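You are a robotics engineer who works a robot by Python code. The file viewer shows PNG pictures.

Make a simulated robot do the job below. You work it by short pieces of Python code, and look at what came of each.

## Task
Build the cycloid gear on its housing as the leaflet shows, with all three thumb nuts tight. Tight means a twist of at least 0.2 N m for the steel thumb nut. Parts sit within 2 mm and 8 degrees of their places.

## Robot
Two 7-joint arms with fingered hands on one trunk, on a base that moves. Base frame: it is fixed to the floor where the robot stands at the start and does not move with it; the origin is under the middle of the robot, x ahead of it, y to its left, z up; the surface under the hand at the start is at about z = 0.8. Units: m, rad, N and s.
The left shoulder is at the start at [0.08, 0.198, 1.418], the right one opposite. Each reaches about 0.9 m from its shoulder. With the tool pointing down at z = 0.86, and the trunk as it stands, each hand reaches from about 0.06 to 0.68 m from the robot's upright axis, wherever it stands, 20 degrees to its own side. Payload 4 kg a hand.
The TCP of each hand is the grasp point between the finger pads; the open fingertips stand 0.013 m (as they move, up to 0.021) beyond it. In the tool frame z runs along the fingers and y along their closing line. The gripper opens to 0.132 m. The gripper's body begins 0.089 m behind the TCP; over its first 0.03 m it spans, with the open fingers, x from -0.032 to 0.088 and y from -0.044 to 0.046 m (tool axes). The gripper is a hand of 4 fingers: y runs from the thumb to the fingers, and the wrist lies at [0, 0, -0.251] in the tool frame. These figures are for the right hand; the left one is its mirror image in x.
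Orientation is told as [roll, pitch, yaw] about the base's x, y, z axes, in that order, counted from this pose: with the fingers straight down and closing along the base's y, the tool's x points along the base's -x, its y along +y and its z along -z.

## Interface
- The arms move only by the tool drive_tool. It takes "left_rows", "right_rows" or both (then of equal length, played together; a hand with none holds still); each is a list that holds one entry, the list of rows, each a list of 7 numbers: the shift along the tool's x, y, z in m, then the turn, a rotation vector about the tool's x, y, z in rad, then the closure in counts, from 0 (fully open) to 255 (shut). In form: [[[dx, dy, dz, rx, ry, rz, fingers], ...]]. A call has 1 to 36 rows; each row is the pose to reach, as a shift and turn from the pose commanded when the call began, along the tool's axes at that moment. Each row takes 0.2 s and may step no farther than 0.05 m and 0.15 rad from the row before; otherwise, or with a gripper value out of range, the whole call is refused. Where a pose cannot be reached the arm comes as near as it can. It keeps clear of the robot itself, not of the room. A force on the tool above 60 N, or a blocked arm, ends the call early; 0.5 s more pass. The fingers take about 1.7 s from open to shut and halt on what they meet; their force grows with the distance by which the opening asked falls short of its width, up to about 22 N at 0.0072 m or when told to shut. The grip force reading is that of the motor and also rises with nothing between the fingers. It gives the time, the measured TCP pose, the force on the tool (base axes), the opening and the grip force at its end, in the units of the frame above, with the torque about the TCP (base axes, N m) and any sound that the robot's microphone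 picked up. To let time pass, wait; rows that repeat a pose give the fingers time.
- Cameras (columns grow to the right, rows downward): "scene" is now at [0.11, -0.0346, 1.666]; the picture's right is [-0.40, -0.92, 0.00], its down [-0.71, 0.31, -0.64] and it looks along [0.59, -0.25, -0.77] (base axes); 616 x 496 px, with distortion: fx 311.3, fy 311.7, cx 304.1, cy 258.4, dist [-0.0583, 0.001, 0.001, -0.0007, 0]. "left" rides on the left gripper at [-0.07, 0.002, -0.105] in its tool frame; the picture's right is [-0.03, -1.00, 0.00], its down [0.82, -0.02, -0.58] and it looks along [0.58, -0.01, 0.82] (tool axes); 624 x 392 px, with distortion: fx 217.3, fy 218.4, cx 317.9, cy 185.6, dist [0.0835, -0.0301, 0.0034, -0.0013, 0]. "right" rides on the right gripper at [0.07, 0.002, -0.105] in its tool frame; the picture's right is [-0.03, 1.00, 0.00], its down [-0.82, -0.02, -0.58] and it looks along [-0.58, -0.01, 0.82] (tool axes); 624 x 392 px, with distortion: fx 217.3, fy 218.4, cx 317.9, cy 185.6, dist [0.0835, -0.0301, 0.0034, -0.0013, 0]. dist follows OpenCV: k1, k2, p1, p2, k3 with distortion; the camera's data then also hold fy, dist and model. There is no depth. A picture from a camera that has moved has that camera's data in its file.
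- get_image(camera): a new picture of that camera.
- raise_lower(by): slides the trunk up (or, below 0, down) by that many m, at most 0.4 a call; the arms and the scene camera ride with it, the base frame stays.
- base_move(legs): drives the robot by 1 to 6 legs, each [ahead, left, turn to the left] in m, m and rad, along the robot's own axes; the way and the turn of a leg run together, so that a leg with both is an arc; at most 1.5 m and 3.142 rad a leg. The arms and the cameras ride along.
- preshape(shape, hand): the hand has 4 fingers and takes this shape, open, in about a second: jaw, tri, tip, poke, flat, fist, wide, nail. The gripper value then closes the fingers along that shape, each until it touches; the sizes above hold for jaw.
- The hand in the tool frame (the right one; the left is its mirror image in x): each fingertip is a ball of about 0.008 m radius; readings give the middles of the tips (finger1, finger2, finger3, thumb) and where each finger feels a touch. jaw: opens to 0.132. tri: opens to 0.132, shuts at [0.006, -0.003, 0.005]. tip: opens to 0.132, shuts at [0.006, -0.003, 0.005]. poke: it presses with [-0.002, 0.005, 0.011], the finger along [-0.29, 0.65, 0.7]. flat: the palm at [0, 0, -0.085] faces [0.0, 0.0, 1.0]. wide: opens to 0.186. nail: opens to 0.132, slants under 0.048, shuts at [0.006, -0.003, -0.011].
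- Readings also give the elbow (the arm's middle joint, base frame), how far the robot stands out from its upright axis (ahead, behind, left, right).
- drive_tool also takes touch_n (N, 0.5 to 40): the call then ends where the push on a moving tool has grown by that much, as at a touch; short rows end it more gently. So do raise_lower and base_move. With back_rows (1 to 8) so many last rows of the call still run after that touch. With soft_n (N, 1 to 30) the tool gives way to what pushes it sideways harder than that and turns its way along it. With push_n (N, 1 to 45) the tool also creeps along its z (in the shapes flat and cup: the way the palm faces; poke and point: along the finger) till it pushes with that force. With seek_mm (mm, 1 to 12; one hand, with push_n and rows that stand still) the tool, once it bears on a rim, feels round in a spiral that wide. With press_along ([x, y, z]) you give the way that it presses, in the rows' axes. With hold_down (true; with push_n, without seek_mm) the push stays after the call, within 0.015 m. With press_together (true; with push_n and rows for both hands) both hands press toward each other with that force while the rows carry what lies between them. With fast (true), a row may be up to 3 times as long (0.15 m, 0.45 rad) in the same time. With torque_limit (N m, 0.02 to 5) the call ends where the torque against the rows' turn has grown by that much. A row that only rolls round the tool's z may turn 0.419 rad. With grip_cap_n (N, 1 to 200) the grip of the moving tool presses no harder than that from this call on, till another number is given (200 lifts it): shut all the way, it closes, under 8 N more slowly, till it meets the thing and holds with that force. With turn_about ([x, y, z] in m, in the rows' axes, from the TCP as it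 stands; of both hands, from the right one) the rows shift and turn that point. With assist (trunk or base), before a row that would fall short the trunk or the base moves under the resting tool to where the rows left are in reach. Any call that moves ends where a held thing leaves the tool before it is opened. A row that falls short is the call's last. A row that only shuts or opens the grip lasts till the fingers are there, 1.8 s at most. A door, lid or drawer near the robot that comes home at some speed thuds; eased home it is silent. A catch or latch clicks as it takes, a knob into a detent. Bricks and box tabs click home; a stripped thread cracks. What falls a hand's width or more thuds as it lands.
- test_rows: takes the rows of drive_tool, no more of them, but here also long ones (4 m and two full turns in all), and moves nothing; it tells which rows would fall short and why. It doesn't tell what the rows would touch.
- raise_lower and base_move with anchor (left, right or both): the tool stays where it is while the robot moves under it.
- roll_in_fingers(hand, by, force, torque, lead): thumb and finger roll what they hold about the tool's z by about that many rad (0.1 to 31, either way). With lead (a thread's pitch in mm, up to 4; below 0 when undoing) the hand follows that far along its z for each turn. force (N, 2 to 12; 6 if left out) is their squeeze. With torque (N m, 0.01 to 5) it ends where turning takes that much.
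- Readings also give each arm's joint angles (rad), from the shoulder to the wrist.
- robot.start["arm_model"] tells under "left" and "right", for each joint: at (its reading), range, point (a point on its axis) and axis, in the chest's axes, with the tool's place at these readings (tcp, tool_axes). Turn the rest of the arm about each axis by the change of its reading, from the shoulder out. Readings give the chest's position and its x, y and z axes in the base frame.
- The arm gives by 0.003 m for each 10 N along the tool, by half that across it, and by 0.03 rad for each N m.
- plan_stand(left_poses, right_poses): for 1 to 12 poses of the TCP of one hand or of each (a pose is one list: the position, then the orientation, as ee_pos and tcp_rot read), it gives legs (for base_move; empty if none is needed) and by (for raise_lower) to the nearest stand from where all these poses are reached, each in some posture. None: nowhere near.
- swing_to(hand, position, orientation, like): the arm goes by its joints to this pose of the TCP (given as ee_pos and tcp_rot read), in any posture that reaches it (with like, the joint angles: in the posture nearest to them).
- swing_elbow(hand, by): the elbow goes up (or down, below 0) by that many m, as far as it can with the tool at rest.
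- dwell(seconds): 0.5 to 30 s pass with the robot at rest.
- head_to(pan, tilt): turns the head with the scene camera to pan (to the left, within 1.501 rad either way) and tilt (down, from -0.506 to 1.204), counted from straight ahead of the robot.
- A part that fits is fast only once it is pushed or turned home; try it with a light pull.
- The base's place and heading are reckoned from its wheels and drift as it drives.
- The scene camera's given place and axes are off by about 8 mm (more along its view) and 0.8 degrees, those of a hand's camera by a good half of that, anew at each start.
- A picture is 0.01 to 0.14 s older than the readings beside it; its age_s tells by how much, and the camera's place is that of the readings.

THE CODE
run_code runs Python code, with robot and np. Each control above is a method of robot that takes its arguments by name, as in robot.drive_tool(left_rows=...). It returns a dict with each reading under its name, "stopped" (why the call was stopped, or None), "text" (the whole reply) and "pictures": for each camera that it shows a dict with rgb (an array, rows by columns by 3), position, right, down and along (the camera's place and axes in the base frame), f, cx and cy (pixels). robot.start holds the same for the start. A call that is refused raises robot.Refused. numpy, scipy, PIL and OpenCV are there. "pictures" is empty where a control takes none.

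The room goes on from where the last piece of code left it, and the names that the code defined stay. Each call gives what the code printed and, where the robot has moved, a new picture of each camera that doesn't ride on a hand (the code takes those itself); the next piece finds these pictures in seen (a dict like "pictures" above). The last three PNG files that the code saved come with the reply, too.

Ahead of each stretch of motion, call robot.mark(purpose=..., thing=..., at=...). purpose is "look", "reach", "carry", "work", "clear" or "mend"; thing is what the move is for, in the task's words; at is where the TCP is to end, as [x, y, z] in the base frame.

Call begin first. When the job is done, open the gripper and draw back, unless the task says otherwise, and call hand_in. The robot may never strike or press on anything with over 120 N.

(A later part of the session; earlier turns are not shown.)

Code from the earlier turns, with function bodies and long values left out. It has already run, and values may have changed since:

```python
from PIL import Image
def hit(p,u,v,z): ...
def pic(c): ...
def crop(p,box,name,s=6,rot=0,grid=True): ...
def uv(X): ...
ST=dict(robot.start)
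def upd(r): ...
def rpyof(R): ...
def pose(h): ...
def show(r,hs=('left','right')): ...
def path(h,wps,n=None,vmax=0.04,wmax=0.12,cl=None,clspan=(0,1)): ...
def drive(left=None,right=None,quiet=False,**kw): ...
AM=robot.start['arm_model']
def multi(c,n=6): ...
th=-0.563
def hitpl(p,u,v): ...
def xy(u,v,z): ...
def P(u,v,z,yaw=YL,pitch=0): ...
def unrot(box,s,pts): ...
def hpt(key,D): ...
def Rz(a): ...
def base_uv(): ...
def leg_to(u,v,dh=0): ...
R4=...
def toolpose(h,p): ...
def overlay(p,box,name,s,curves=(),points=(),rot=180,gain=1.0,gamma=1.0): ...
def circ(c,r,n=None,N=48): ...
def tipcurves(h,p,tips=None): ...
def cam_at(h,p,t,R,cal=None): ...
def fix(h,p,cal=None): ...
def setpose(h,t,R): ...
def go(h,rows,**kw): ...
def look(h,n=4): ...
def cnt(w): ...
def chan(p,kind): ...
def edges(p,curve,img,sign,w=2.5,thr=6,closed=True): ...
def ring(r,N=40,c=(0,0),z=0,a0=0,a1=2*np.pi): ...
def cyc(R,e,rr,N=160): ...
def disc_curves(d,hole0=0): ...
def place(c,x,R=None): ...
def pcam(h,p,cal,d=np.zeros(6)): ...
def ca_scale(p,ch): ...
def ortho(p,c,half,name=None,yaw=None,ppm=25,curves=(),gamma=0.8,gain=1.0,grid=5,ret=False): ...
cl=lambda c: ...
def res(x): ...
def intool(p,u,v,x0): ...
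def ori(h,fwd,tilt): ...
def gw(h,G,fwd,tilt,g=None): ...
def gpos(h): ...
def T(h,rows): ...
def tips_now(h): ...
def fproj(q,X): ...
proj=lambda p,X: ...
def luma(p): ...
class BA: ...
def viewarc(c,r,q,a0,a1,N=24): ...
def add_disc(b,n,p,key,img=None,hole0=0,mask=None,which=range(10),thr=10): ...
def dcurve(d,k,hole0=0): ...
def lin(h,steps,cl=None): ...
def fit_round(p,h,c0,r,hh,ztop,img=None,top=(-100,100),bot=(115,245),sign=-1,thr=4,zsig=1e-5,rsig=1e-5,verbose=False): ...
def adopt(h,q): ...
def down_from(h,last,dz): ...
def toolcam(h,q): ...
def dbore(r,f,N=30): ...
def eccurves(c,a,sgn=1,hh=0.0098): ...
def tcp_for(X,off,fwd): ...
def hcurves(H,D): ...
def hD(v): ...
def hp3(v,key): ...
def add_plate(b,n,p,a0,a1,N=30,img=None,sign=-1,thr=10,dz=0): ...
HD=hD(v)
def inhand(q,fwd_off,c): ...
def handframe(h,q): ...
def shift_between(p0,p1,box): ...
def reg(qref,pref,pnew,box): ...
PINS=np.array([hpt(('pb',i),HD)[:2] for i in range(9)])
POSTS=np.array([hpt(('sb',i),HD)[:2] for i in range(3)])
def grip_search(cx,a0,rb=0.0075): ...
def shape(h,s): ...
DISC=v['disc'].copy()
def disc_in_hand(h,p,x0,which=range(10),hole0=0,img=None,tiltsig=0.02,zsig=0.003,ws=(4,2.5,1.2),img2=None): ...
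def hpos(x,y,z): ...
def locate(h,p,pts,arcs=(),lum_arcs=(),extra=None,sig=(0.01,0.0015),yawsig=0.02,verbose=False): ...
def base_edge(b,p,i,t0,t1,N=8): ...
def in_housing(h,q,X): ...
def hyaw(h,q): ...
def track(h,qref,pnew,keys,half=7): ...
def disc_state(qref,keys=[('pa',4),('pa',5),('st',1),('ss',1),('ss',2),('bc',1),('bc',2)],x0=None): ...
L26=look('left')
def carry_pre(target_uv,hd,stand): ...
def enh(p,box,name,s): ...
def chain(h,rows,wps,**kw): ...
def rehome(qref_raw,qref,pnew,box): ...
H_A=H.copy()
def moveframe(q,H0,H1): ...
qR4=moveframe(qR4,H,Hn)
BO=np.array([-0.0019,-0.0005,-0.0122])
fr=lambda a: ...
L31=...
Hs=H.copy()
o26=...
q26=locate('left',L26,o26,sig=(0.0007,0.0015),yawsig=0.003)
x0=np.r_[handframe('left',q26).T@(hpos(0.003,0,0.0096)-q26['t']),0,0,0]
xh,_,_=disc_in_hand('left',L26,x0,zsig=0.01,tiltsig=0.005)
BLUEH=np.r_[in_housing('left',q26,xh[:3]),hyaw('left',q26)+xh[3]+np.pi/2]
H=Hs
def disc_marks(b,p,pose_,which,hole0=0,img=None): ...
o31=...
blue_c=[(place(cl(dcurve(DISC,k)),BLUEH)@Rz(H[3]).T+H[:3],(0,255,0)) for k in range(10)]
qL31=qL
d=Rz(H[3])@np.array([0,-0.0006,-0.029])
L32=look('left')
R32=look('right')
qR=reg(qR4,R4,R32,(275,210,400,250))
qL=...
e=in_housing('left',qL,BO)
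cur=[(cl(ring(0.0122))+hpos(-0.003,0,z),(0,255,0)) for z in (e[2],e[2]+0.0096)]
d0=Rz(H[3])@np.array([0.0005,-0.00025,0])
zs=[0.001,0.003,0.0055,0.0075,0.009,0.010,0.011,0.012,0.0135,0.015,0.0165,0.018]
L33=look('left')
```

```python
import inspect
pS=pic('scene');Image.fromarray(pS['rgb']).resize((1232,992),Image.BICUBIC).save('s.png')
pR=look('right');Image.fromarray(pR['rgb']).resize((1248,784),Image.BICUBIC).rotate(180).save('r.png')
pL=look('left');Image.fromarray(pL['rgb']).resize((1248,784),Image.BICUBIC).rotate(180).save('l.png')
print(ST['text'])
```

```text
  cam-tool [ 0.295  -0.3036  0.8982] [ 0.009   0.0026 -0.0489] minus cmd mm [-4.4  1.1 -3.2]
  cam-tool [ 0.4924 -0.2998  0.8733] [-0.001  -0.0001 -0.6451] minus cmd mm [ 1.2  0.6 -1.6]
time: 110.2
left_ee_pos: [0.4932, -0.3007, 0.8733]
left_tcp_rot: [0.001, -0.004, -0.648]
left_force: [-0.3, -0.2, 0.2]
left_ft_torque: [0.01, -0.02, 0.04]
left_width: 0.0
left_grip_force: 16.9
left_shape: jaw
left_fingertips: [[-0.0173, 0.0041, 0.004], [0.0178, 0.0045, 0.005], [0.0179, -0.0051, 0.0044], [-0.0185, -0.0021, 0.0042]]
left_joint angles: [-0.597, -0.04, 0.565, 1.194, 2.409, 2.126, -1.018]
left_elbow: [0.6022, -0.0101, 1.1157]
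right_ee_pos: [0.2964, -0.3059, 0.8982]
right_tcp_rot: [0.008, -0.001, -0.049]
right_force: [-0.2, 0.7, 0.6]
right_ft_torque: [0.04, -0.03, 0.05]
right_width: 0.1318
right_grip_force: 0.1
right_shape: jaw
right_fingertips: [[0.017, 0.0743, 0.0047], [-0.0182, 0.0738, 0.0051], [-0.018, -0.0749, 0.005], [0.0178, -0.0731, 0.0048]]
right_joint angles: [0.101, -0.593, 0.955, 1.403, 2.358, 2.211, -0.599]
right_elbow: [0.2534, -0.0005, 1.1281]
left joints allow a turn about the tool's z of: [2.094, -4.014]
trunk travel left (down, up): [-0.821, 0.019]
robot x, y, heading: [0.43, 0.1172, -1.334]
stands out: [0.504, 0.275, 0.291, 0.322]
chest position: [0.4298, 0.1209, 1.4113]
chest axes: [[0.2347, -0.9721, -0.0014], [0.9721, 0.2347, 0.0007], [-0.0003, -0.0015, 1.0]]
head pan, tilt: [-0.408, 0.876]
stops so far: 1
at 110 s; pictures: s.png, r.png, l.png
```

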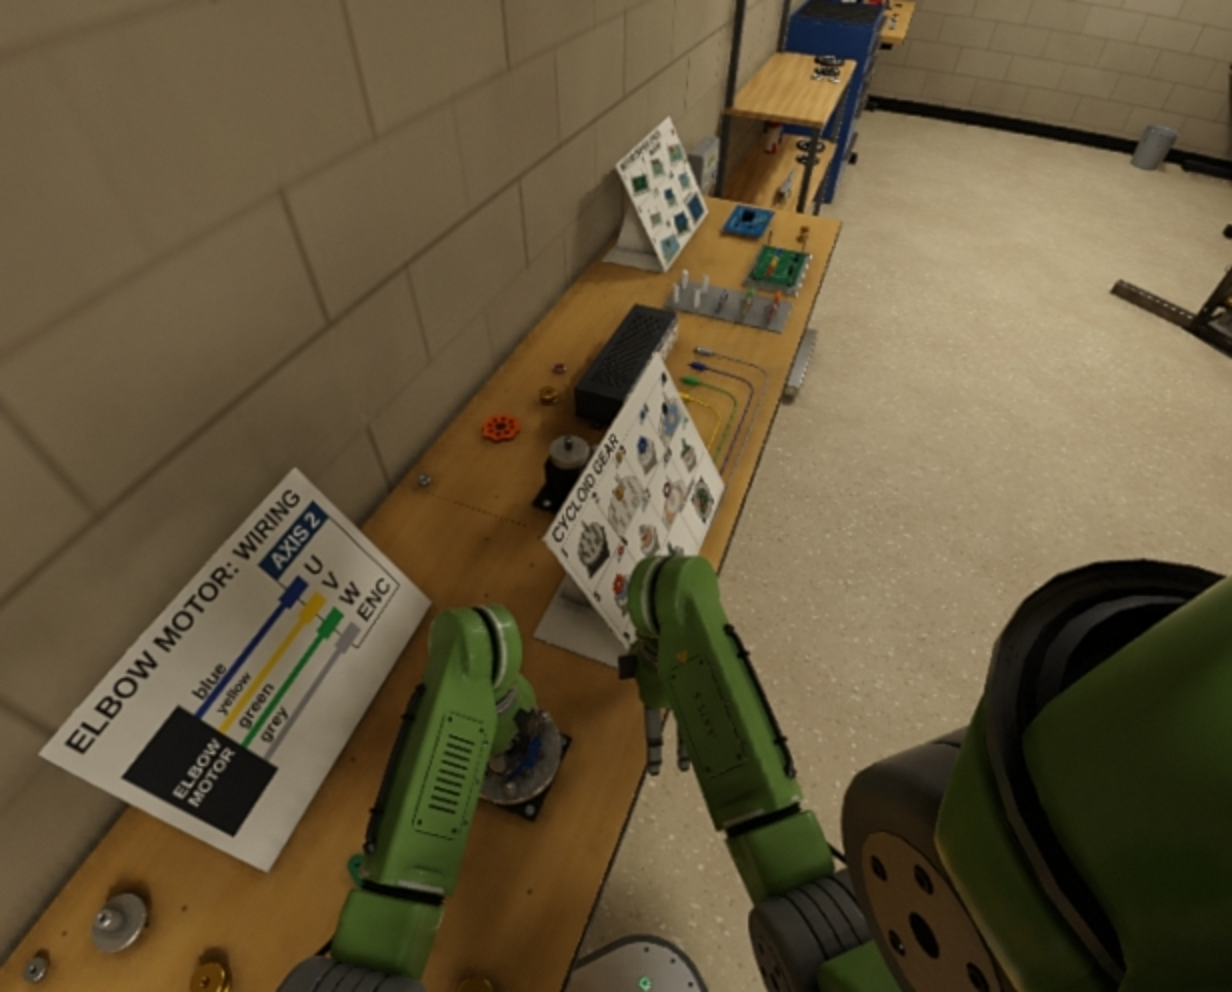

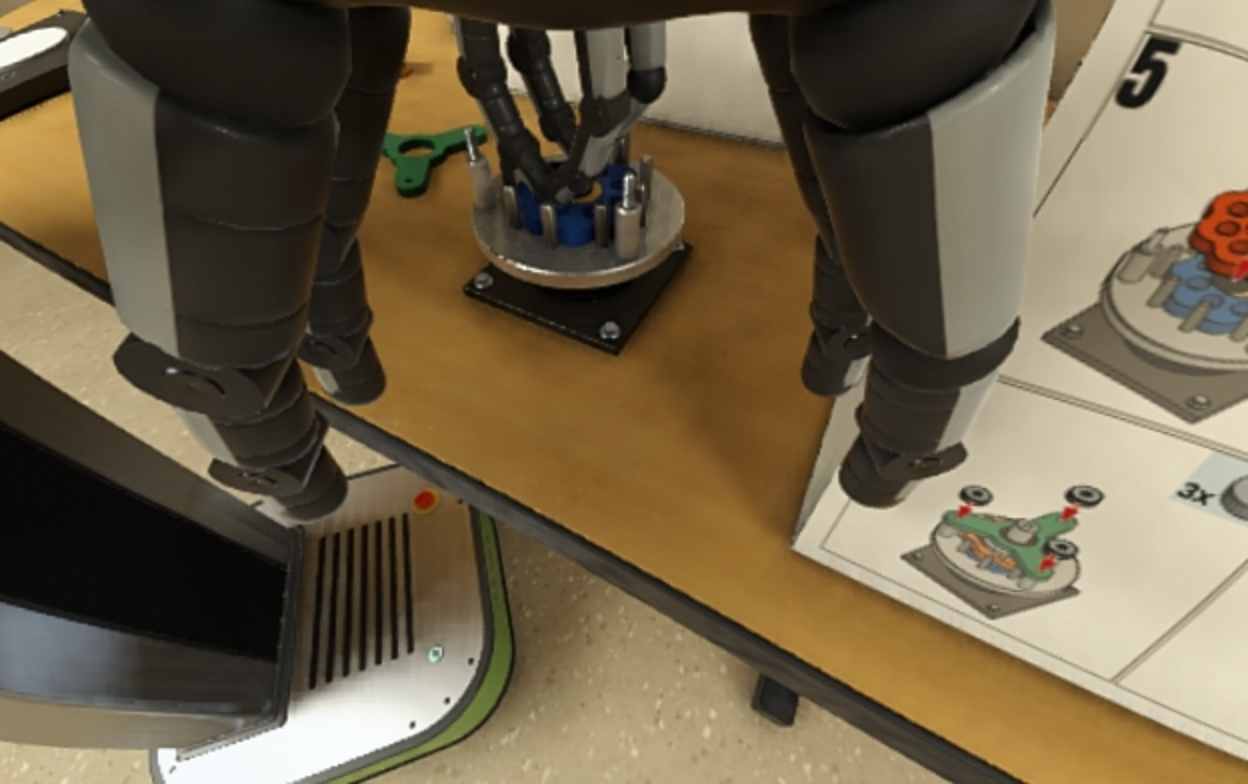

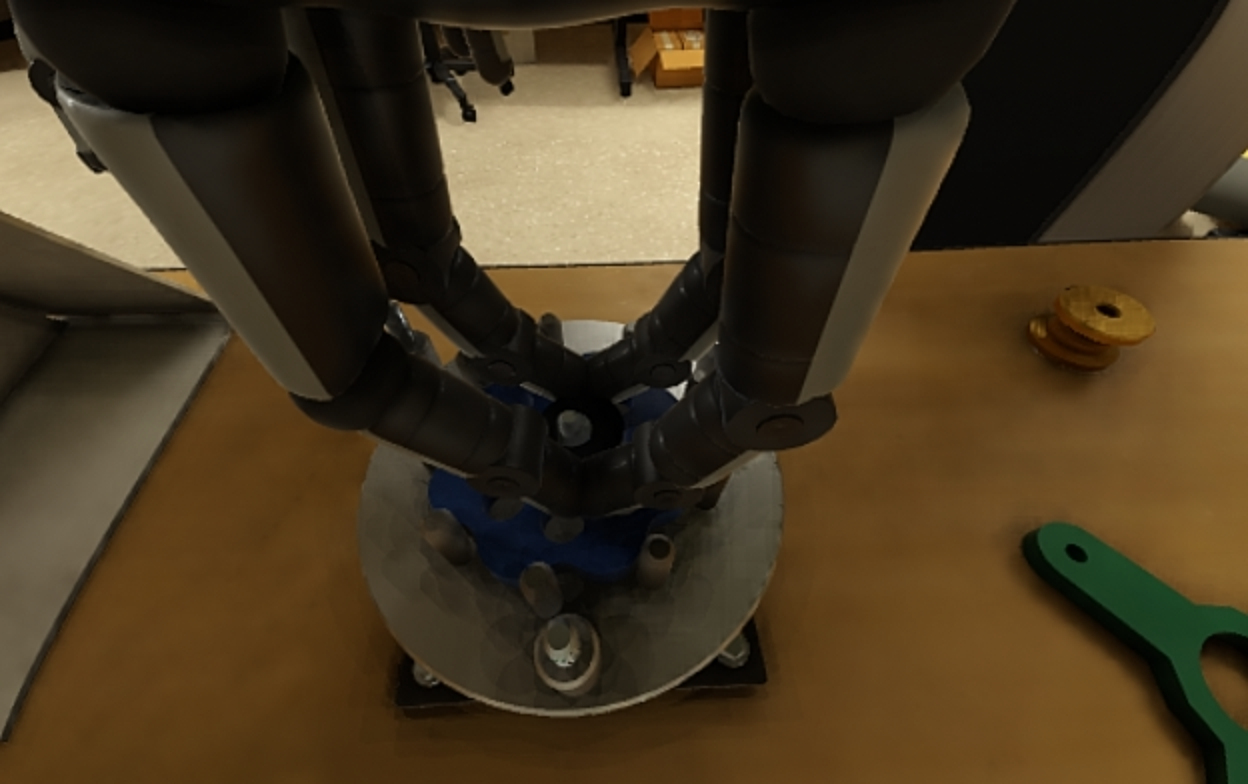

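```python
G=grip_search(-0.003,np.pi/8)
for g in G[:25]: print(round(g[0]*1000,2),g[1],round(g[2]*1000),g[3],g[4])
print()
for g in [g for g in G if abs(g[2])<0.0011][:25]: print(round(g[0]*1000,2),g[1],round(g[2]*1000),g[3],g[4])
print('blue')
G2=grip_search(0.003,0)
for g in G2[:8]: print(round(g[0]*1000,2),g[1],round(g[2]*1000),g[3],g[4])
for g in [g for g in G2 if g[1]==90][:8]: print(round(g[0]*1000,2),g[1],round(g[2]*1000),g[3],g[4])
print(PINS,POSTS)
```

```text
0.88 90.0 8 [-0.0452  0.0452 -0.0387  0.0387] [-30. -30.  18.  18.]
0.09 114.0 -7 [-0.0401  0.0392 -0.046   0.0455] [-43. -51.   2.  -1.]
0.03 33.0 -3 [-0.0425  0.0401 -0.045   0.0433] [-16. -52.  27.  -1.]
0.03 147.0 -3 [-0.0401  0.0425 -0.0433  0.045 ] [-52. -16.  -1.  27.]
-0.09 31.5 -4 [-0.0423  0.0396 -0.0457  0.0437] [-22. -53.  23.  -1.]
-0.09 148.5 -4 [-0.0396  0.0423 -0.0437  0.0457] [-53. -22.  -1.  23.]
-0.17 112.5 -8 [-0.0386  0.0386 -0.0457  0.0457] [-52. -52.  -1.  -1.]
-0.22 150.0 -5 [-0.0391  0.042  -0.0441  0.0461] [-54. -28.  -4.  16.]
-0.23 133.5 7 [-0.044   0.045  -0.0386  0.0393] [-38. -33.  12.  17.]
-0.24 75.0 -4 [-0.0425  0.0403 -0.0458  0.0441] [-23. -50.  21.   0.]
-0.26 90.0 7 [-0.0445  0.0445 -0.039   0.039 ] [-34. -34.  16.  16.]
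-0.32 132.0 7 [-0.0433  0.0454 -0.0381  0.0397] [-41. -30.  11.  18.]
-0.35 151.5 -6 [-0.0385  0.0414 -0.0444  0.0463] [-55. -32.  -5.  10.]
-0.46 91.5 8 [-0.0456  0.0447 -0.039   0.0383] [-27. -34.  19.  17.]
-0.49 153.0 -7 [-0.0378  0.0406 -0.0447  0.0464] [-57. -37.  -5.   8.]
-0.53 88.5 8 [-0.0447  0.0456 -0.0383  0.039 ] [-34. -27.  17.  19.]
-0.53 115.5 -6 [-0.0412  0.0398 -0.0461  0.0451] [-36. -47.   8.  -1.]
-0.59 148.5 -5 [-0.0382  0.0419 -0.0436  0.046 ] [-57. -24.  -6.  18.]
-0.6 147.0 -4 [-0.0388  0.0422 -0.0433  0.0455] [-55. -21.  -3.  25.]
-0.6 33.0 -4 [-0.0422  0.0388 -0.0455  0.0433] [-21. -55.  25.  -3.]
-0.6 150.0 -6 [-0.0376  0.0414 -0.044   0.0464] [-58. -30.  -7.  15.]
-0.62 73.5 -4 [-0.0425  0.0409 -0.0458  0.0445] [-25. -45.  16.   2.]
-0.64 145.5 -3 [-0.0393  0.0423 -0.0429  0.0448] [-54. -15.  -3.  29.]
-0.64 34.5 -3 [-0.0423  0.0393 -0.0448  0.0429] [-15. -54.  29.  -3.]
-0.65 154.5 -8 [-0.0371  0.0394 -0.045   0.0463] [-59. -44.  -8.   2.]

-1.68 33.0 -1 [-0.043   0.0422 -0.0438  0.0433] [-10. -43.  35.   3.]
-1.68 147.0 -1 [-0.0422  0.043  -0.0433  0.0438] [-43. -10.   3.  35.]
-2.52 145.5 -1 [-0.0417  0.0427 -0.0429  0.0434] [-45.  -9.   2.  36.]
-2.52 34.5 -1 [-0.0427  0.0417 -0.0434  0.0429] [ -9. -45.  36.   2.]
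-2.53 147.0 0 [-0.0431  0.0432 -0.0432  0.0431] [-39.  -8.   8.  39.]
-2.53 33.0 0 [-0.0432  0.0431 -0.0431  0.0432] [ -8. -39.  39.   8.]
-2.64 148.5 -1 [-0.0427  0.0433 -0.0436  0.0441] [-39. -14.   8.  33.]
-2.64 31.5 -1 [-0.0433  0.0427 -0.0441  0.0436] [-14. -39.  33.   8.]
-3.03 75.0 -1 [-0.0435  0.0431 -0.0444  0.0439] [-15. -36.  30.   9.]
-3.47 147.0 1 [-0.0438  0.0433 -0.043   0.0422] [-35.  -3.  10.  43.]
-3.47 33.0 1 [-0.0433  0.0438 -0.0422  0.043 ] [ -3. -35.  43.  10.]
-3.49 31.5 0 [-0.0435  0.0435 -0.0435  0.0435] [ -9. -36.  36.   9.]
-3.49 148.5 0 [-0.0435  0.0435 -0.0435  0.0435] [-36.  -9.   9.  36.]
-3.59 145.5 0 [-0.0426  0.0428 -0.0428  0.0426] [-40.  -7.   7.  40.]
-3.59 34.5 0 [-0.0428  0.0426 -0.0426  0.0428] [ -7. -40.  40.   7.]
-3.61 30.0 -1 [-0.0435  0.0431 -0.0444  0.0439] [-15. -36.  30.   9.]
-3.61 150.0 -1 [-0.0431  0.0435 -0.0439  0.0444] [-36. -15.   9.  30.]
-3.72 144.0 -1 [-0.041   0.0424 -0.0425  0.043 ] [-48.  -7.   0.  40.]
-3.72 36.0 -1 [-0.0424  0.041  -0.043   0.0425] [ -7. -48.  40.   0.]
-3.89 174.0 1 [-0.0415  0.0418 -0.0393  0.0415] [  4. -47.  56.   4.]
-3.99 75.0 0 [-0.0437  0.0438 -0.0438  0.0437] [-10. -33.  33.  10.]
-4.05 73.5 -1 [-0.0437  0.0434 -0.0446  0.0442] [-16. -33.  28.  10.]
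-4.14 76.5 -1 [-0.0433  0.0427 -0.0441  0.0436] [-14. -39.  33.   8.]
-4.34 31.5 1 [-0.0436  0.0441 -0.0427  0.0433] [ -8. -33.  39.  14.]
-4.34 148.5 1 [-0.0441  0.0436 -0.0433  0.0427] [-33.  -8.  14.  39.]
blue
0.8 90.0 2 [-0.045   0.045  -0.0435  0.0435] [-17. -17.  27.  27.]
0.64 91.5 3 [-0.0451  0.0454 -0.0427  0.043 ] [-11. -14.  34.  30.]
0.47 93.0 4 [-0.0451  0.0457 -0.0417  0.0425] [ -5. -14.  40.  31.]
0.46 93.0 5 [-0.0451  0.0459 -0.0408  0.0419] [-4. -9. 44. 33.]
0.29 94.5 5 [-0.0448  0.046  -0.0404  0.042 ] [  1. -14.  46.  31.]
0.21 91.5 4 [-0.0453  0.0456 -0.042   0.0424] [ -6. -12.  37.  33.]
-0.03 90.0 3 [-0.0453  0.0453 -0.0429  0.0429] [-12. -12.  32.  32.]
-0.09 90.0 1 [-0.0447  0.0447 -0.044   0.044 ] [-18. -18.  25.  25.]
0.8 90.0 2 [-0.045   0.045  -0.0435  0.0435] [-17. -17.  27.  27.]
-0.03 90.0 3 [-0.0453  0.0453 -0.0429  0.0429] [-12. -12.  32.  32.]
-0.09 90.0 1 [-0.0447  0.0447 -0.044   0.044 ] [-18. -18.  25.  25.]
-0.96 90.0 4 [-0.0455  0.0455 -0.0422  0.0422] [-11. -11.  35.  35.]
-1.0 90.0 0 [-0.0444  0.0444 -0.0444  0.0444] [-23. -23.  23.  23.]
-1.84 90.0 5 [-0.0456  0.0456 -0.0415  0.0415] [-6. -6. 38. 38.]
-1.92 90.0 -1 [-0.044   0.044  -0.0447  0.0447] [-25. -25.  18.  18.]
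-2.67 90.0 6 [-0.0457  0.0457 -0.0407  0.0407] [-5. -5. 42. 42.]
[[ 0.042   0.    ]
 [ 0.0322  0.027 ]
 [ 0.0073  0.0414]
 [-0.021   0.0364]
 [-0.0395  0.0144]
 [-0.0395 -0.0144]
 [-0.021  -0.0364]
 [ 0.0073 -0.0414]
 [ 0.0322 -0.027 ]] [[ 0.      0.0559]
 [-0.0484 -0.0279]
 [ 0.0484 -0.0279]]
at 110 s; pictures: none, as the robot has not moved
```

```python
print([np.round(r,2).tolist() for r in AM['left']['range']])
print(pose('left'))
robot.mark(purpose='clear',thing='black eccentric',at=[0.492,-0.300,0.935])
rows=lin('left',[[0,0,0]],cnt(0.005))
for dz,w in zip([0.004,0.012,0.025,0.042,0.055,0.06],[0.005,0.012,0.025,0.04,0.055,0.07]):
    rows+=lin('left',[[0,0,dz]],cnt(w))
r=go('left',rows)
pR=look('right');pL=look('left')
crop(pR,(270,210,410,330),'r.png',8,180,False)
crop(pL,(230,110,430,290),'l.png',6,180,False)
```

```text
[[-1.87, 1.87], [-1.15, 2.16], [-0.45, 1.66], [0.03, 2.57], [-2.86, 2.86], [-2.86, 2.86], [-3.0, 3.0]]
(array([ 0.4913, -0.3004,  0.8749]), array([[-0.7974,  0.6034,  0.    ],
       [ 0.6034,  0.7974,  0.    ],
       [ 0.    ,  0.    , -1.    ]]))
t 112.5 stopped: None base [0.43, 0.1172, -1.334]
  left [0.492, -0.3004, 0.9325] [-0.001, -0.004, -0.648] F [0.2, -0.2, 0.2] T [-0.01, 0.02, -0.01] w 0.0631 g 0.1 q [-0.599, -0.093, 0.737, 1.22, 2.253, 2.368, -1.171]
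  | left joints allow a turn about the tool's z of: [1.92, -4.363]
  | stops so far: 1
  cmd [ 0.4913 -0.3004  0.9349] [ 0.      0.     -0.6478] reading-cmd mm [ 0.7  0.  -2.4]
  cam-tool [ 0.295  -0.3036  0.8982] [ 0.009   0.0026 -0.0489] minus cmd mm [-4.4  1.1 -3.2]
  cam-tool [ 0.4914 -0.3016  0.933 ] [-0.001  -0.0011 -0.6446] minus cmd mm [ 0.1 -1.2 -1.9]
at 113 s; pictures: scene, r.png, l.png
```

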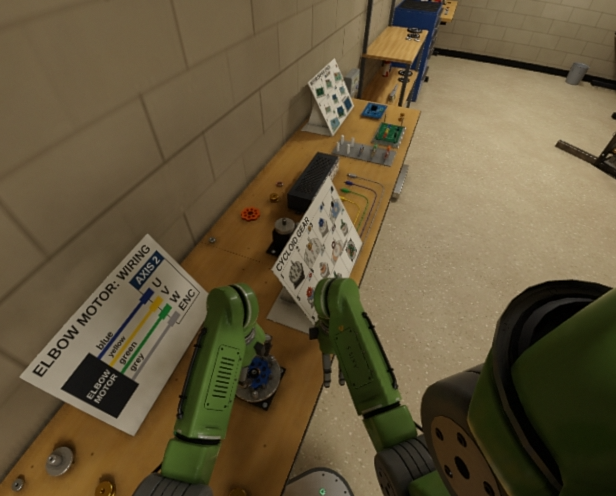

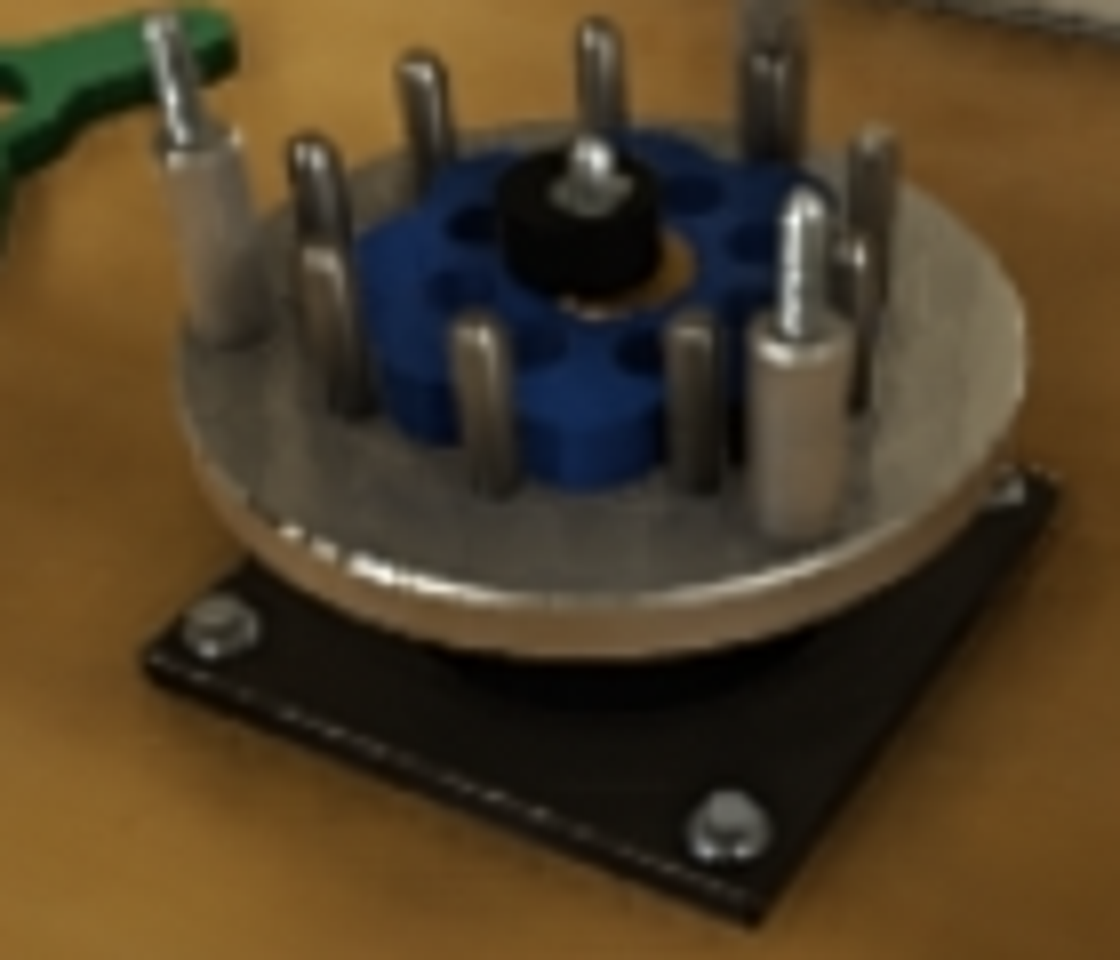

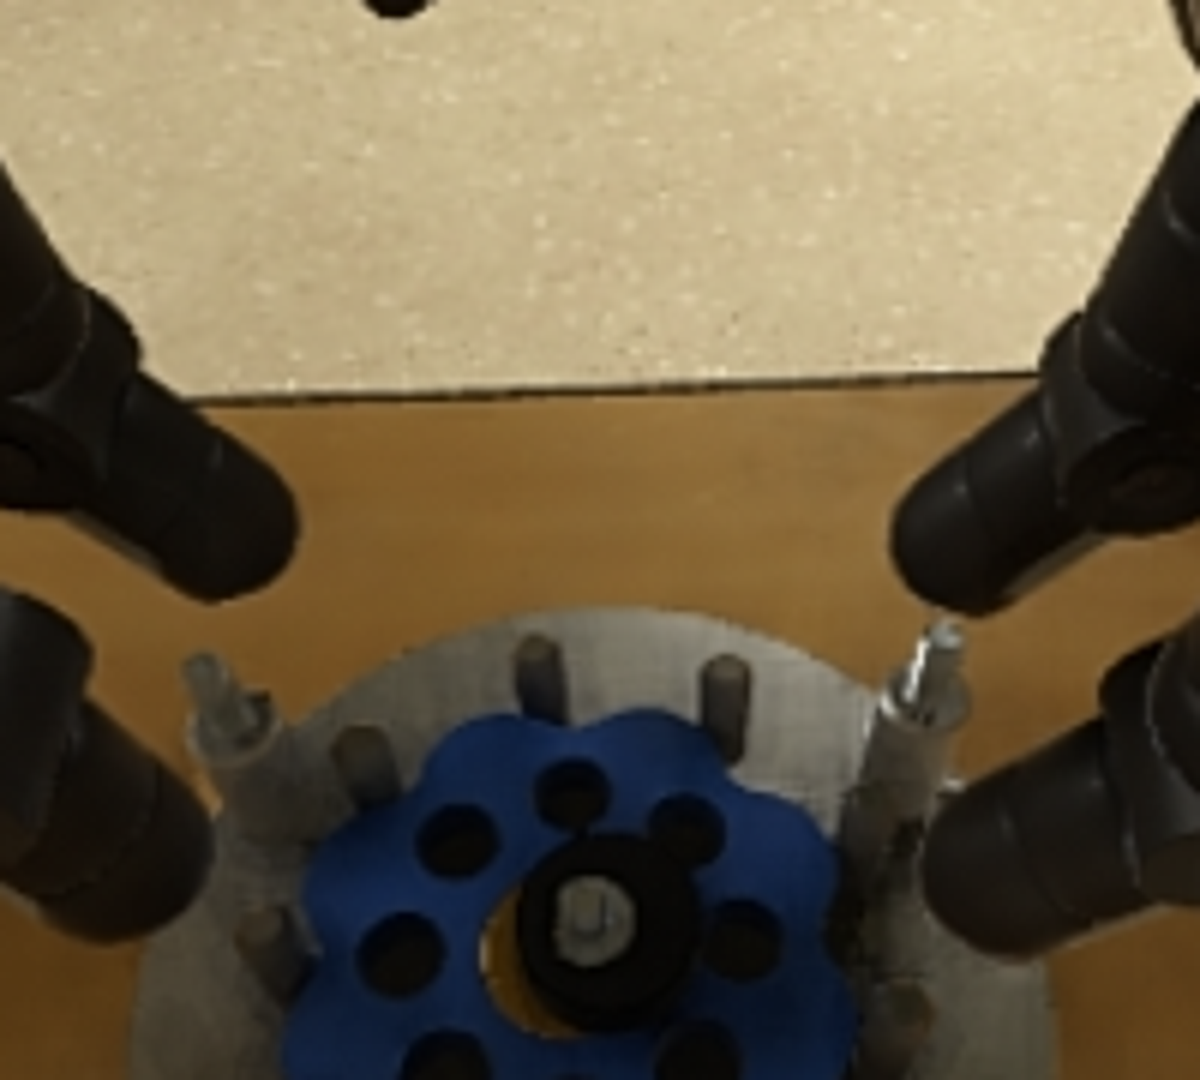

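```python
Lref_black=pL;Rref_black=pR
standR=np.array([0.36,-0.76,0.0])
for zz,tl in ((1.11,0),(1.11,0.3),(1.11,0.5)):
    pl,hl=carry_pre((0.80,-0.60,zz),0,standR);pr,hr=carry_pre((0.80,-0.90,zz),0,standR)
    print(uv(pl),uv(pr),hl,hr)
    y0=ST['left_tcp_rot'][2];dy=(hl+np.pi-y0)%(2*np.pi);print('dy',dy)
    rl=path('left',[(pl,ori('left',hl,tl),dy)],cl=cnt(0.11))
    rr=path('right',[(pr,ori('right',hr,tl))])
    print(len(rl),len(rr));print(robot.test_rows(left_rows=[rl])['text']);print(robot.test_rows(right_rows=[rr])['text'])
```

```text
[0.7282 0.1368 1.11  ] [ 0.5191 -0.0784  1.11  ] -1.334 -1.334
dy 2.455385786789016
21 11
left hand would fall short: row 19, 20, 21 (row 19: joint 3, 6 at its end (1 is at the shoulder); short by 0.012 m and 0.105 rad; no clear posture reaches the last pose from here; it does with the base -0.071 m ahead and 0.071 to the left; it does with the tool turned by [-0.14, -0.227, 0.0] rad about the base axes; with assist the robot looks for a place from which the rows are in reach)
left fingertips at the last pose, as now bent (base frame): [[0.645, -0.265, 1.104], [0.653, -0.3, 1.104], [0.734, -0.281, 1.103], [0.726, -0.244, 1.103]]
right hand would fall short: row 10, 11 (row 10: joint 3, 6 at its end (1 is at the shoulder); short by 0.01 m and 0.052 rad; no clear posture reaches the last pose from here; it does with the base -0.071 m ahead and 0.071 to the left; with assist the robot looks for a place from which the rows are in reach)
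right fingertips at the last pose, as now bent (base frame): [[0.463, -0.309, 1.106], [0.472, -0.344, 1.106], [0.328, -0.378, 1.106], [0.319, -0.343, 1.106]]
[0.7282 0.1368 1.11  ] [ 0.5191 -0.0784  1.11  ] -1.334 -1.334
dy 2.455385786789016
21 12
every row is in reach
left fingertips at the last pose, as now bent (base frame): [[0.646, -0.267, 1.099], [0.653, -0.301, 1.109], [0.734, -0.282, 1.108], [0.726, -0.247, 1.098]]
right hand would fall short: row 12 (row 12: the arm would meet the other arm; short by 0.007 m and 0.035 rad; no clear posture reaches the last pose from here; it does with the base 0.1 m ahead and 0.0 to the left; with assist the robot looks for a place from which the rows are in reach)
right fingertips at the last pose, as now bent (base frame): [[0.464, -0.311, 1.101], [0.472, -0.344, 1.112], [0.328, -0.379, 1.112], [0.32, -0.345, 1.101]]
[0.7282 0.1368 1.11  ] [ 0.5191 -0.0784  1.11  ] -1.334 -1.334
dy 2.455385786789016
21 12
every row is in reach
left fingertips at the last pose, as now bent (base frame): [[0.646, -0.27, 1.096], [0.653, -0.3, 1.113], [0.734, -0.281, 1.112], [0.727, -0.25, 1.094]]
right hand would fall short: row 12 (row 12: the arm would meet the other arm; short by 0.012 m and 0.07 rad; no clear posture reaches the last pose from here; it does with the base 0.1 m ahead and 0.0 to the left; with assist the robot looks for a place from which the rows are in reach)
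right fingertips at the last pose, as now bent (base frame): [[0.464, -0.313, 1.098], [0.472, -0.344, 1.115], [0.328, -0.378, 1.115], [0.321, -0.348, 1.098]]
at 113 s; pictures: scene
```

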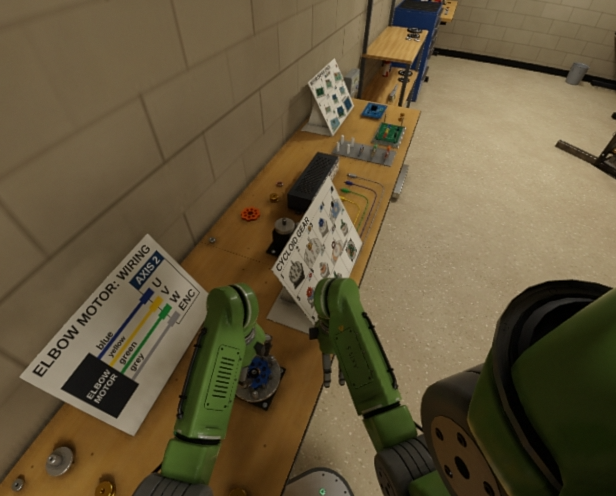

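```python
standR=np.array([0.36,-0.84,0.10])
def both(wl,wr,cll=None,clr=None,**kw):
    rl=path('left',wl,cl=cll,**kw);rr=path('right',wr,cl=clr,**kw);n=max(len(rl),len(rr))
    for _ in range(5):
        rl=path('left',wl,n=n,cl=cll,**kw);rr=path('right',wr,n=n,cl=clr,**kw)
        if len(rl)==len(rr): break
        n=max(len(rl),len(rr))
    return rl,rr
for tl in (0.0,0.1,0.2):
    pl,hl=carry_pre((0.85,-0.58,1.115),-0.3,standR);pr,hr=carry_pre((0.84,-0.88,1.115),0.3,standR)
    y0=ST['left_tcp_rot'][2];dy=(hl+np.pi-y0)%(2*np.pi)
    u0=uv(pose('right')[0])
    rl,rr=both([(pl,ori('left',hl,tl),dy)],[(xy(0.45,-0.06,1.03),ori('right',0.5*(hr+ST['right_tcp_rot'][2]),tl/2)),(pr,ori('right',hr,tl))],cnt(0.105),cnt(0.05))
    print(uv(pl),uv(pr),hl-th,hr-th,dy,len(rl),len(rr));print(robot.test_rows(left_rows=[rl],right_rows=[rr])['text'])
```

```text
[0.8156 0.1212 1.115 ] [ 0.5796 -0.0643  1.115 ] -1.171 -0.5710000000000002 2.055385786789016 18 18
right hand would fall short: row 14, 15, 16, 17 (row 14: joint 3, 6 at its end (1 is at the shoulder); short by 0.01 m and 0.035 rad; no clear posture reaches the last pose from here; it does with the base -0.071 m ahead and 0.071 to the left; with assist the robot looks for a place from which the rows are in reach)
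left fingertips at the last pose, as now bent (base frame): [[0.718, -0.308, 1.109], [0.711, -0.343, 1.109], [0.793, -0.357, 1.108], [0.8, -0.32, 1.108]]
right fingertips at the last pose, as now bent (base frame): [[0.514, -0.316, 1.111], [0.529, -0.349, 1.111], [0.395, -0.411, 1.111], [0.38, -0.379, 1.111]]
[0.8156 0.1212 1.115 ] [ 0.5796 -0.0643  1.115 ] -1.171 -0.5710000000000002 2.055385786789016 18 18
every row is in reach
left fingertips at the last pose, as now bent (base frame): [[0.718, -0.309, 1.107], [0.711, -0.344, 1.111], [0.793, -0.357, 1.11], [0.8, -0.321, 1.106]]
right fingertips at the last pose, as now bent (base frame): [[0.514, -0.317, 1.109], [0.529, -0.349, 1.113], [0.395, -0.412, 1.113], [0.38, -0.379, 1.109]]
[0.8156 0.1212 1.115 ] [ 0.5796 -0.0643  1.115 ] -1.171 -0.5710000000000002 2.055385786789016 18 18
every row is in reach
left fingertips at the last pose, as now bent (base frame): [[0.717, -0.309, 1.105], [0.711, -0.344, 1.113], [0.793, -0.358, 1.112], [0.799, -0.322, 1.104]]
right fingertips at the last pose, as now bent (base frame): [[0.514, -0.318, 1.108], [0.529, -0.35, 1.115], [0.395, -0.412, 1.115], [0.38, -0.38, 1.108]]
at 113 s; pictures: scene
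```

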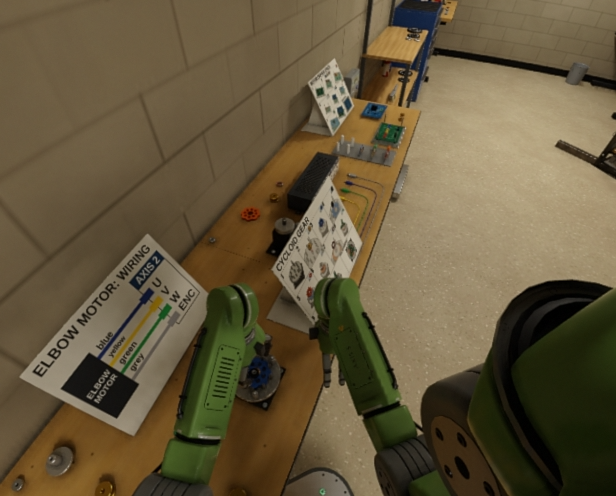

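```python
for px in [(755,712),(790,724),(797,695),(762,678)]:
    print(uv(hit(Rref_black,623.5-px[0]/2,391.5-px[1]/2,0.03)))
def simlegs(b0,legs,N=30):
    out=[];b=np.array(b0,float)
    for a,l,w in legs:
        for t in np.linspace(0,1,N+1)[1:]:
            ww=w*t
            V=np.eye(2) if abs(ww)<1e-6 else np.array([[np.sin(ww),-(1-np.cos(ww))],[1-np.cos(ww),np.sin(ww)]])/ww
            out.append(np.r_[b[:2]+Rz(b[2])[:2,:2]@V@np.array([a,l])*t,b[2]+ww])
        b=out[-1]
    return np.array(out)
def legs_via(wps,b0=None):
    b=base_uv() if b0 is None else np.array(b0,float);L=[]
    for u,v,dh in wps:
        w=dh-b[2];d=Rz(-b[2])[:2,:2]@np.array([u-b[0],v-b[1]])
        if abs(w)>1e-4:
            V=np.array([[np.sin(w),-(1-np.cos(w))],[1-np.cos(w),np.sin(w)]])/w;d=np.linalg.solve(V,d)
        L.append([float(d[0]),float(d[1]),float(w)]);b=np.array([u,v,dh])
    return L
FOOT=np.array([[u,v] for u in np.linspace(0.48,1.0,27) for v in(-0.35,-0.27)])
def footclear(tr):
    m=[]
    for b in tr:
        l=np.abs((FOOT-b[:2])@Rz(b[2])[:2,:2])-[0.28-0.05,0.22-0.05]
        m.append((np.linalg.norm(np.maximum(l,0),axis=1)+np.minimum(l.max(1),0)-0.05).min())
    return min(m),tr[int(np.argmin(m))]
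for wp in ([0.17,-0.62,0.1],[0.15,-0.6,0.1],[0.18,-0.66,0.1]):
    L=legs_via([wp,standR]);tr=simlegs(base_uv(),L);print(wp,np.round(L,3).tolist(),footclear(tr),tr[:,0].min())
```

```text
[ 0.4885 -0.3381  0.03  ]
[ 0.5015 -0.3965  0.03  ]
[ 0.5497 -0.3973  0.03  ]
[ 0.5446 -0.3349  0.03  ]
[0.17, -0.62, 0.1] [[0.195, -0.969, 0.871], [0.167, -0.238, 0.0]] (np.float64(0.05711537431192065), array([ 0.1451, -0.5244,  0.0129])) 0.1199479248781643
[0.15, -0.6, 0.1] [[0.168, -0.957, 0.871], [0.185, -0.26, 0.0]] (np.float64(0.07328440128822825), array([ 0.1343, -0.5372,  0.0419])) 0.10843044022175699
[0.18, -0.66, 0.1] [[0.218, -1.005, 0.871], [0.161, -0.197, 0.0]] (np.float64(0.05253384299853281), array([ 0.1454, -0.5274, -0.0161])) 0.12243494286615689
at 113 s; pictures: none, as the robot has not moved
```

```python
FOOT=np.array([[u,v] for u in np.linspace(0.48,1.0,27) for v in(-0.41,-0.34,-0.27)])
L=legs_via([[0.16,-0.66,0.1],standR]);tr=simlegs(base_uv(),L);print(footclear(tr))
tl=0.1
pl,hl=carry_pre((0.85,-0.58,1.115),-0.3,standR);pr,hr=carry_pre((0.84,-0.88,1.115),0.3,standR)
y0=ST['left_tcp_rot'][2];dy=(hl+np.pi-y0)%(2*np.pi)
rl,rr=both([(pl,ori('left',hl,tl),dy)],[(xy(0.45,-0.06,1.03),ori('right',0.5*(hr+ST['right_tcp_rot'][2]),tl/2)),(pr,ori('right',hr,tl))],cnt(0.105),cnt(0.05))
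robot.mark(purpose='reach',thing='orange disc and bearing',at=list(map(float,xy(0.915,-0.57,0.815))))
r=drive(left=rl,right=rr)
print(uv(r['left_elbow']),uv(r['right_elbow']),uv(r['left_ee_pos']),uv(r['right_ee_pos']),r['chest position'])
```

```text
(np.float64(0.0653818867758502), array([ 0.142 , -0.5937,  0.0419]))
t 117.5 stopped: None base [0.43, 0.1172, -1.334]
  left [0.755, -0.3332, 1.1136] [0.0, 0.098, 1.409] F [0.1, -0.4, 0.6] T [0.05, 0.01, -0.03] w 0.1036 g 0.0 q [0.052, -0.197, 1.361, 0.962, 1.983, 2.765, -0.063]
  right [0.4548, -0.365, 1.1167] [0.0, -0.098, -1.135] F [-0.4, -0.1, -0.5] T [-0.01, -0.01, -0.01] w 0.0498 g 0.2 q [-0.271, -0.316, 1.396, 1.086, 1.819, 2.882, 0.323]
  | left joints allow a turn about the tool's z of: [2.967, -3.142]
  | right joints allow a turn about the tool's z of: [2.618, -3.491]
  | stops so far: 1
[0.5937 0.3296 1.2352] [0.3176 0.0806 1.228 ] [0.8163 0.1212 1.1136] [ 0.5794 -0.0659  1.1167] [0.4301, 0.1197, 1.4332]
at 118 s; pictures: scene
```

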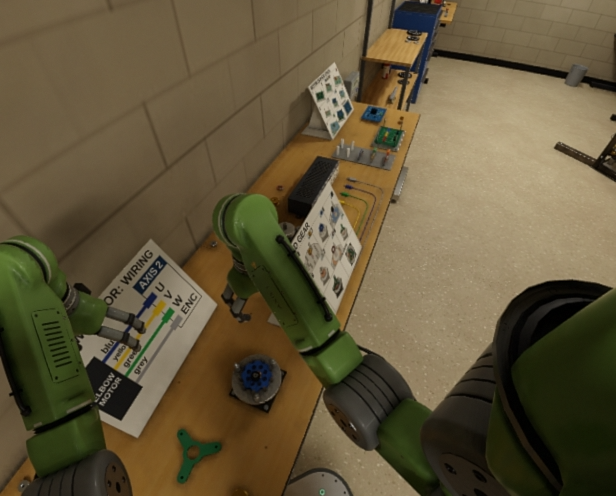

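```python
pR=look('right');pL=look('left');hiR=pR;hiL=pL;hiS=multi('scene',4)
Image.fromarray(pR['rgb']).resize((1560,980),Image.BICUBIC).rotate(180).save('r.png')
Image.fromarray(pL['rgb']).resize((1248,784),Image.BICUBIC).rotate(180).save('l.png')
print(proj(pR,xy(0.71,-0.575,0.81)))
```

```text
cam-tool [ 0.4544 -0.3633  1.1149] [-0.0002 -0.0974 -1.135 ] minus cmd mm [-0.4  1.7 -1.8]
  cam-tool [ 0.756  -0.3344  1.113 ] [0.0005 0.1009 1.4091] minus cmd mm [ 1.  -1.2 -0.6]
[[189.783  221.3771]]
at 118 s; pictures: r.png, l.png
```

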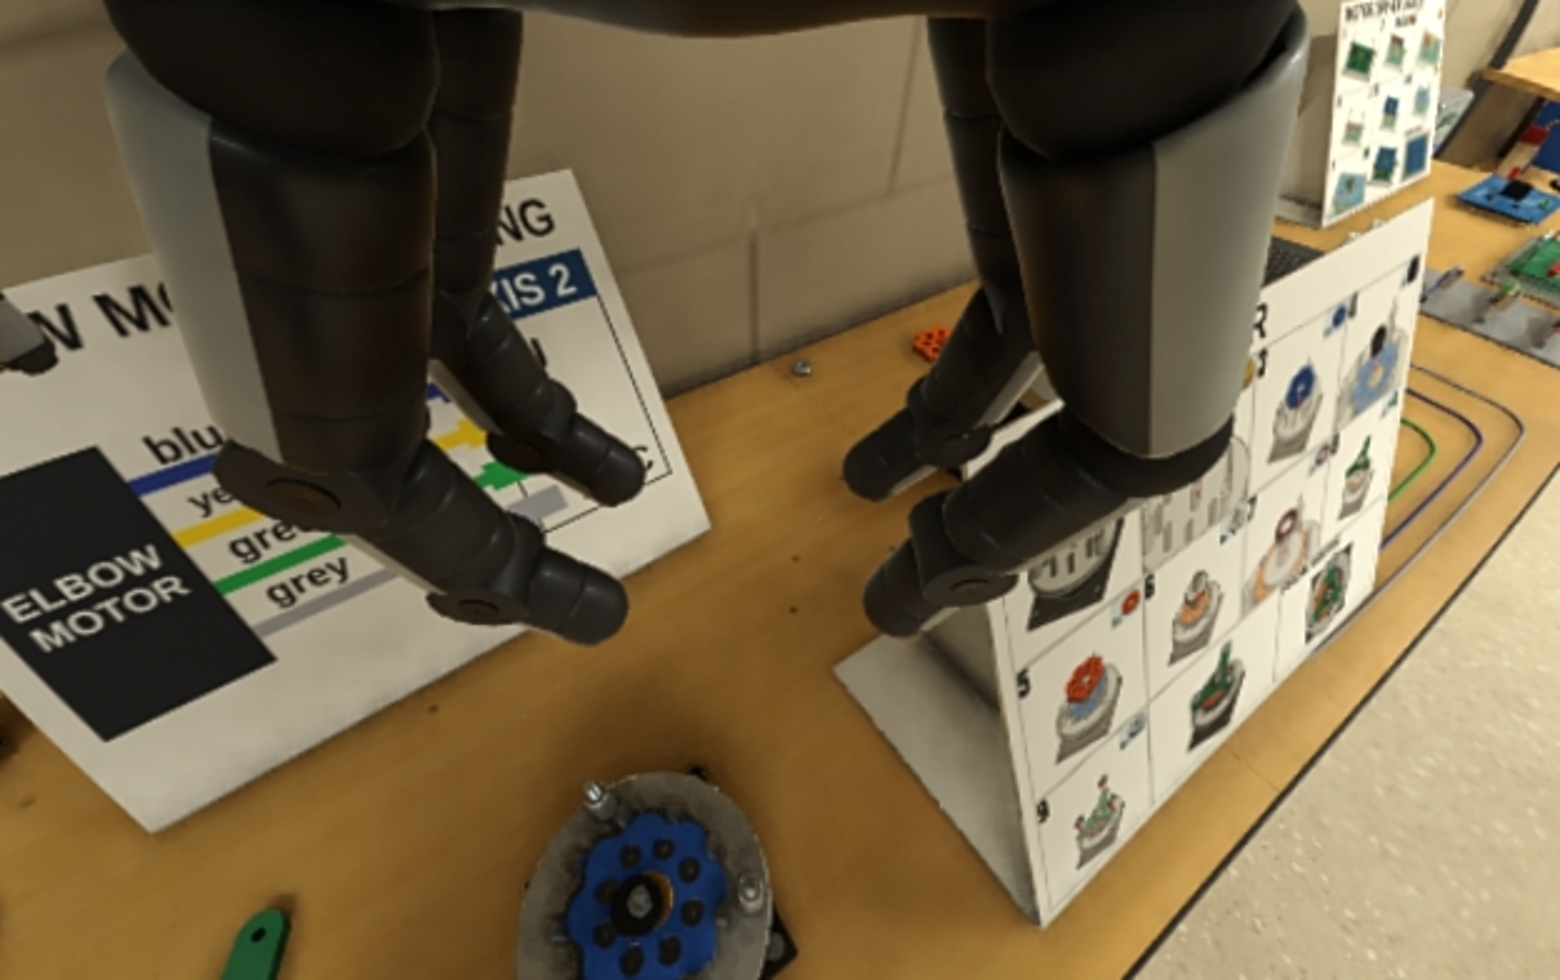

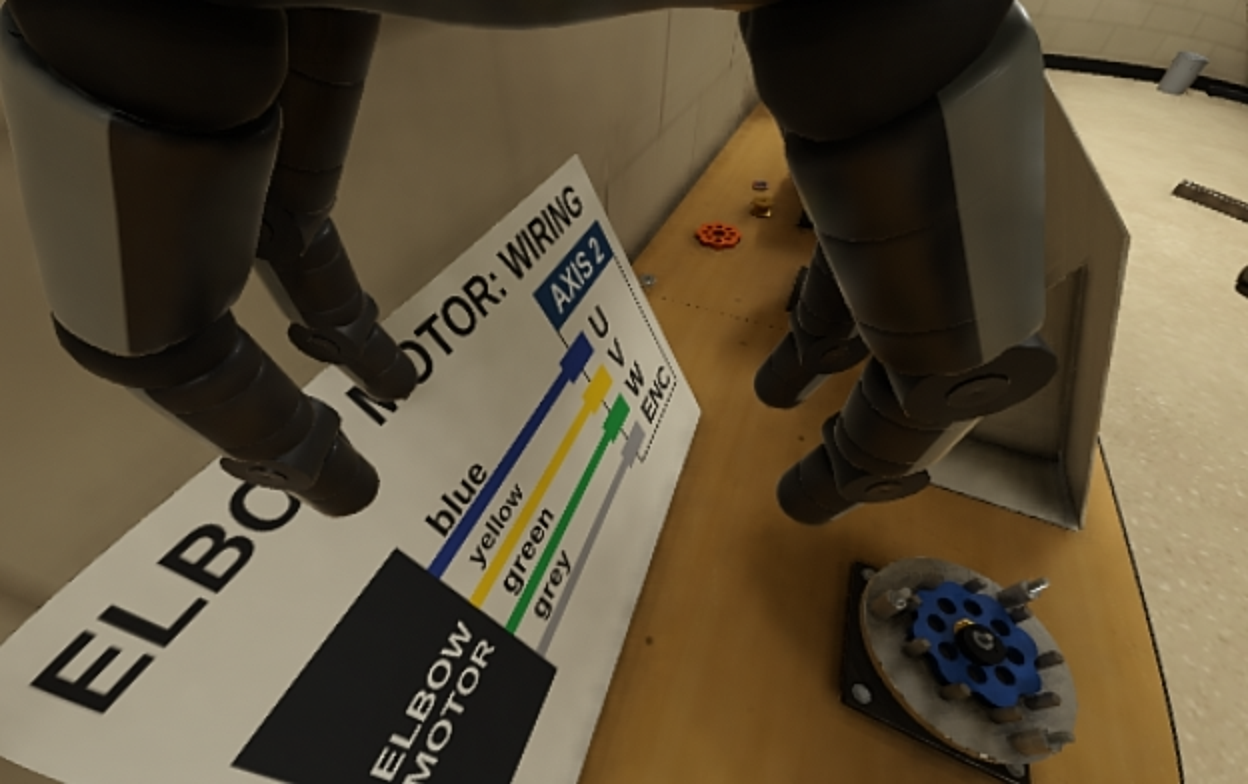

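```python
standB=base_uv().copy();print(standB)
L=legs_via([[0.16,-0.66,0.1],standR])
robot.mark(purpose='reach',thing='orange disc and bearing',at=list(map(float,xy(0.85,-0.58,1.115))))
r=upd(robot.base_move(legs=L));show(r);print(base_uv())
pR=look('right');pL=look('left');pS=multi('scene',4)
Image.fromarray(pR['rgb']).resize((1248,784),Image.BICUBIC).rotate(180).save('r.png')
Image.fromarray(pL['rgb']).resize((1248,784),Image.BICUBIC).rotate(180).save('l.png')
Image.fromarray(pS['rgb']).resize((1232,992),Image.BICUBIC).save('s.png')
```

```text
[ 0.3011  0.3286 -0.771 ]
t 125.3 stopped: None base [-0.151, -0.9132, -0.474]
  left [0.4092, -0.9577, 1.1159] [0.001, 0.096, 2.273] F [-0.4, 0.3, -0.3] T [0.01, -0.02, 0.0] w 0.1036 g 0.0 q [0.052, -0.199, 1.37, 0.955, 1.977, 2.77, -0.068]
  right [0.2387, -1.2078, 1.1171] [0.001, -0.097, -0.271] F [-0.6, -0.9, -0.5] T [0.0, -0.05, -0.01] w 0.0498 g 0.1 q [-0.271, -0.321, 1.414, 1.073, 1.819, 2.882, 0.323]
  | stops so far: 1
  | cut short: leg 1
[ 0.3597 -0.8528  0.089 ]
  cam-tool [ 0.2367 -1.2064  1.1162] [ 0.0009 -0.0958 -0.2699] minus cmd mm [-2.   1.4 -0.9]
  cam-tool [ 0.4101 -0.9596  1.1148] [-0.      0.0987  2.2734] minus cmd mm [ 0.9 -1.9 -1.1]
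at 125 s; pictures: scene, r.png, l.png, s.png
```

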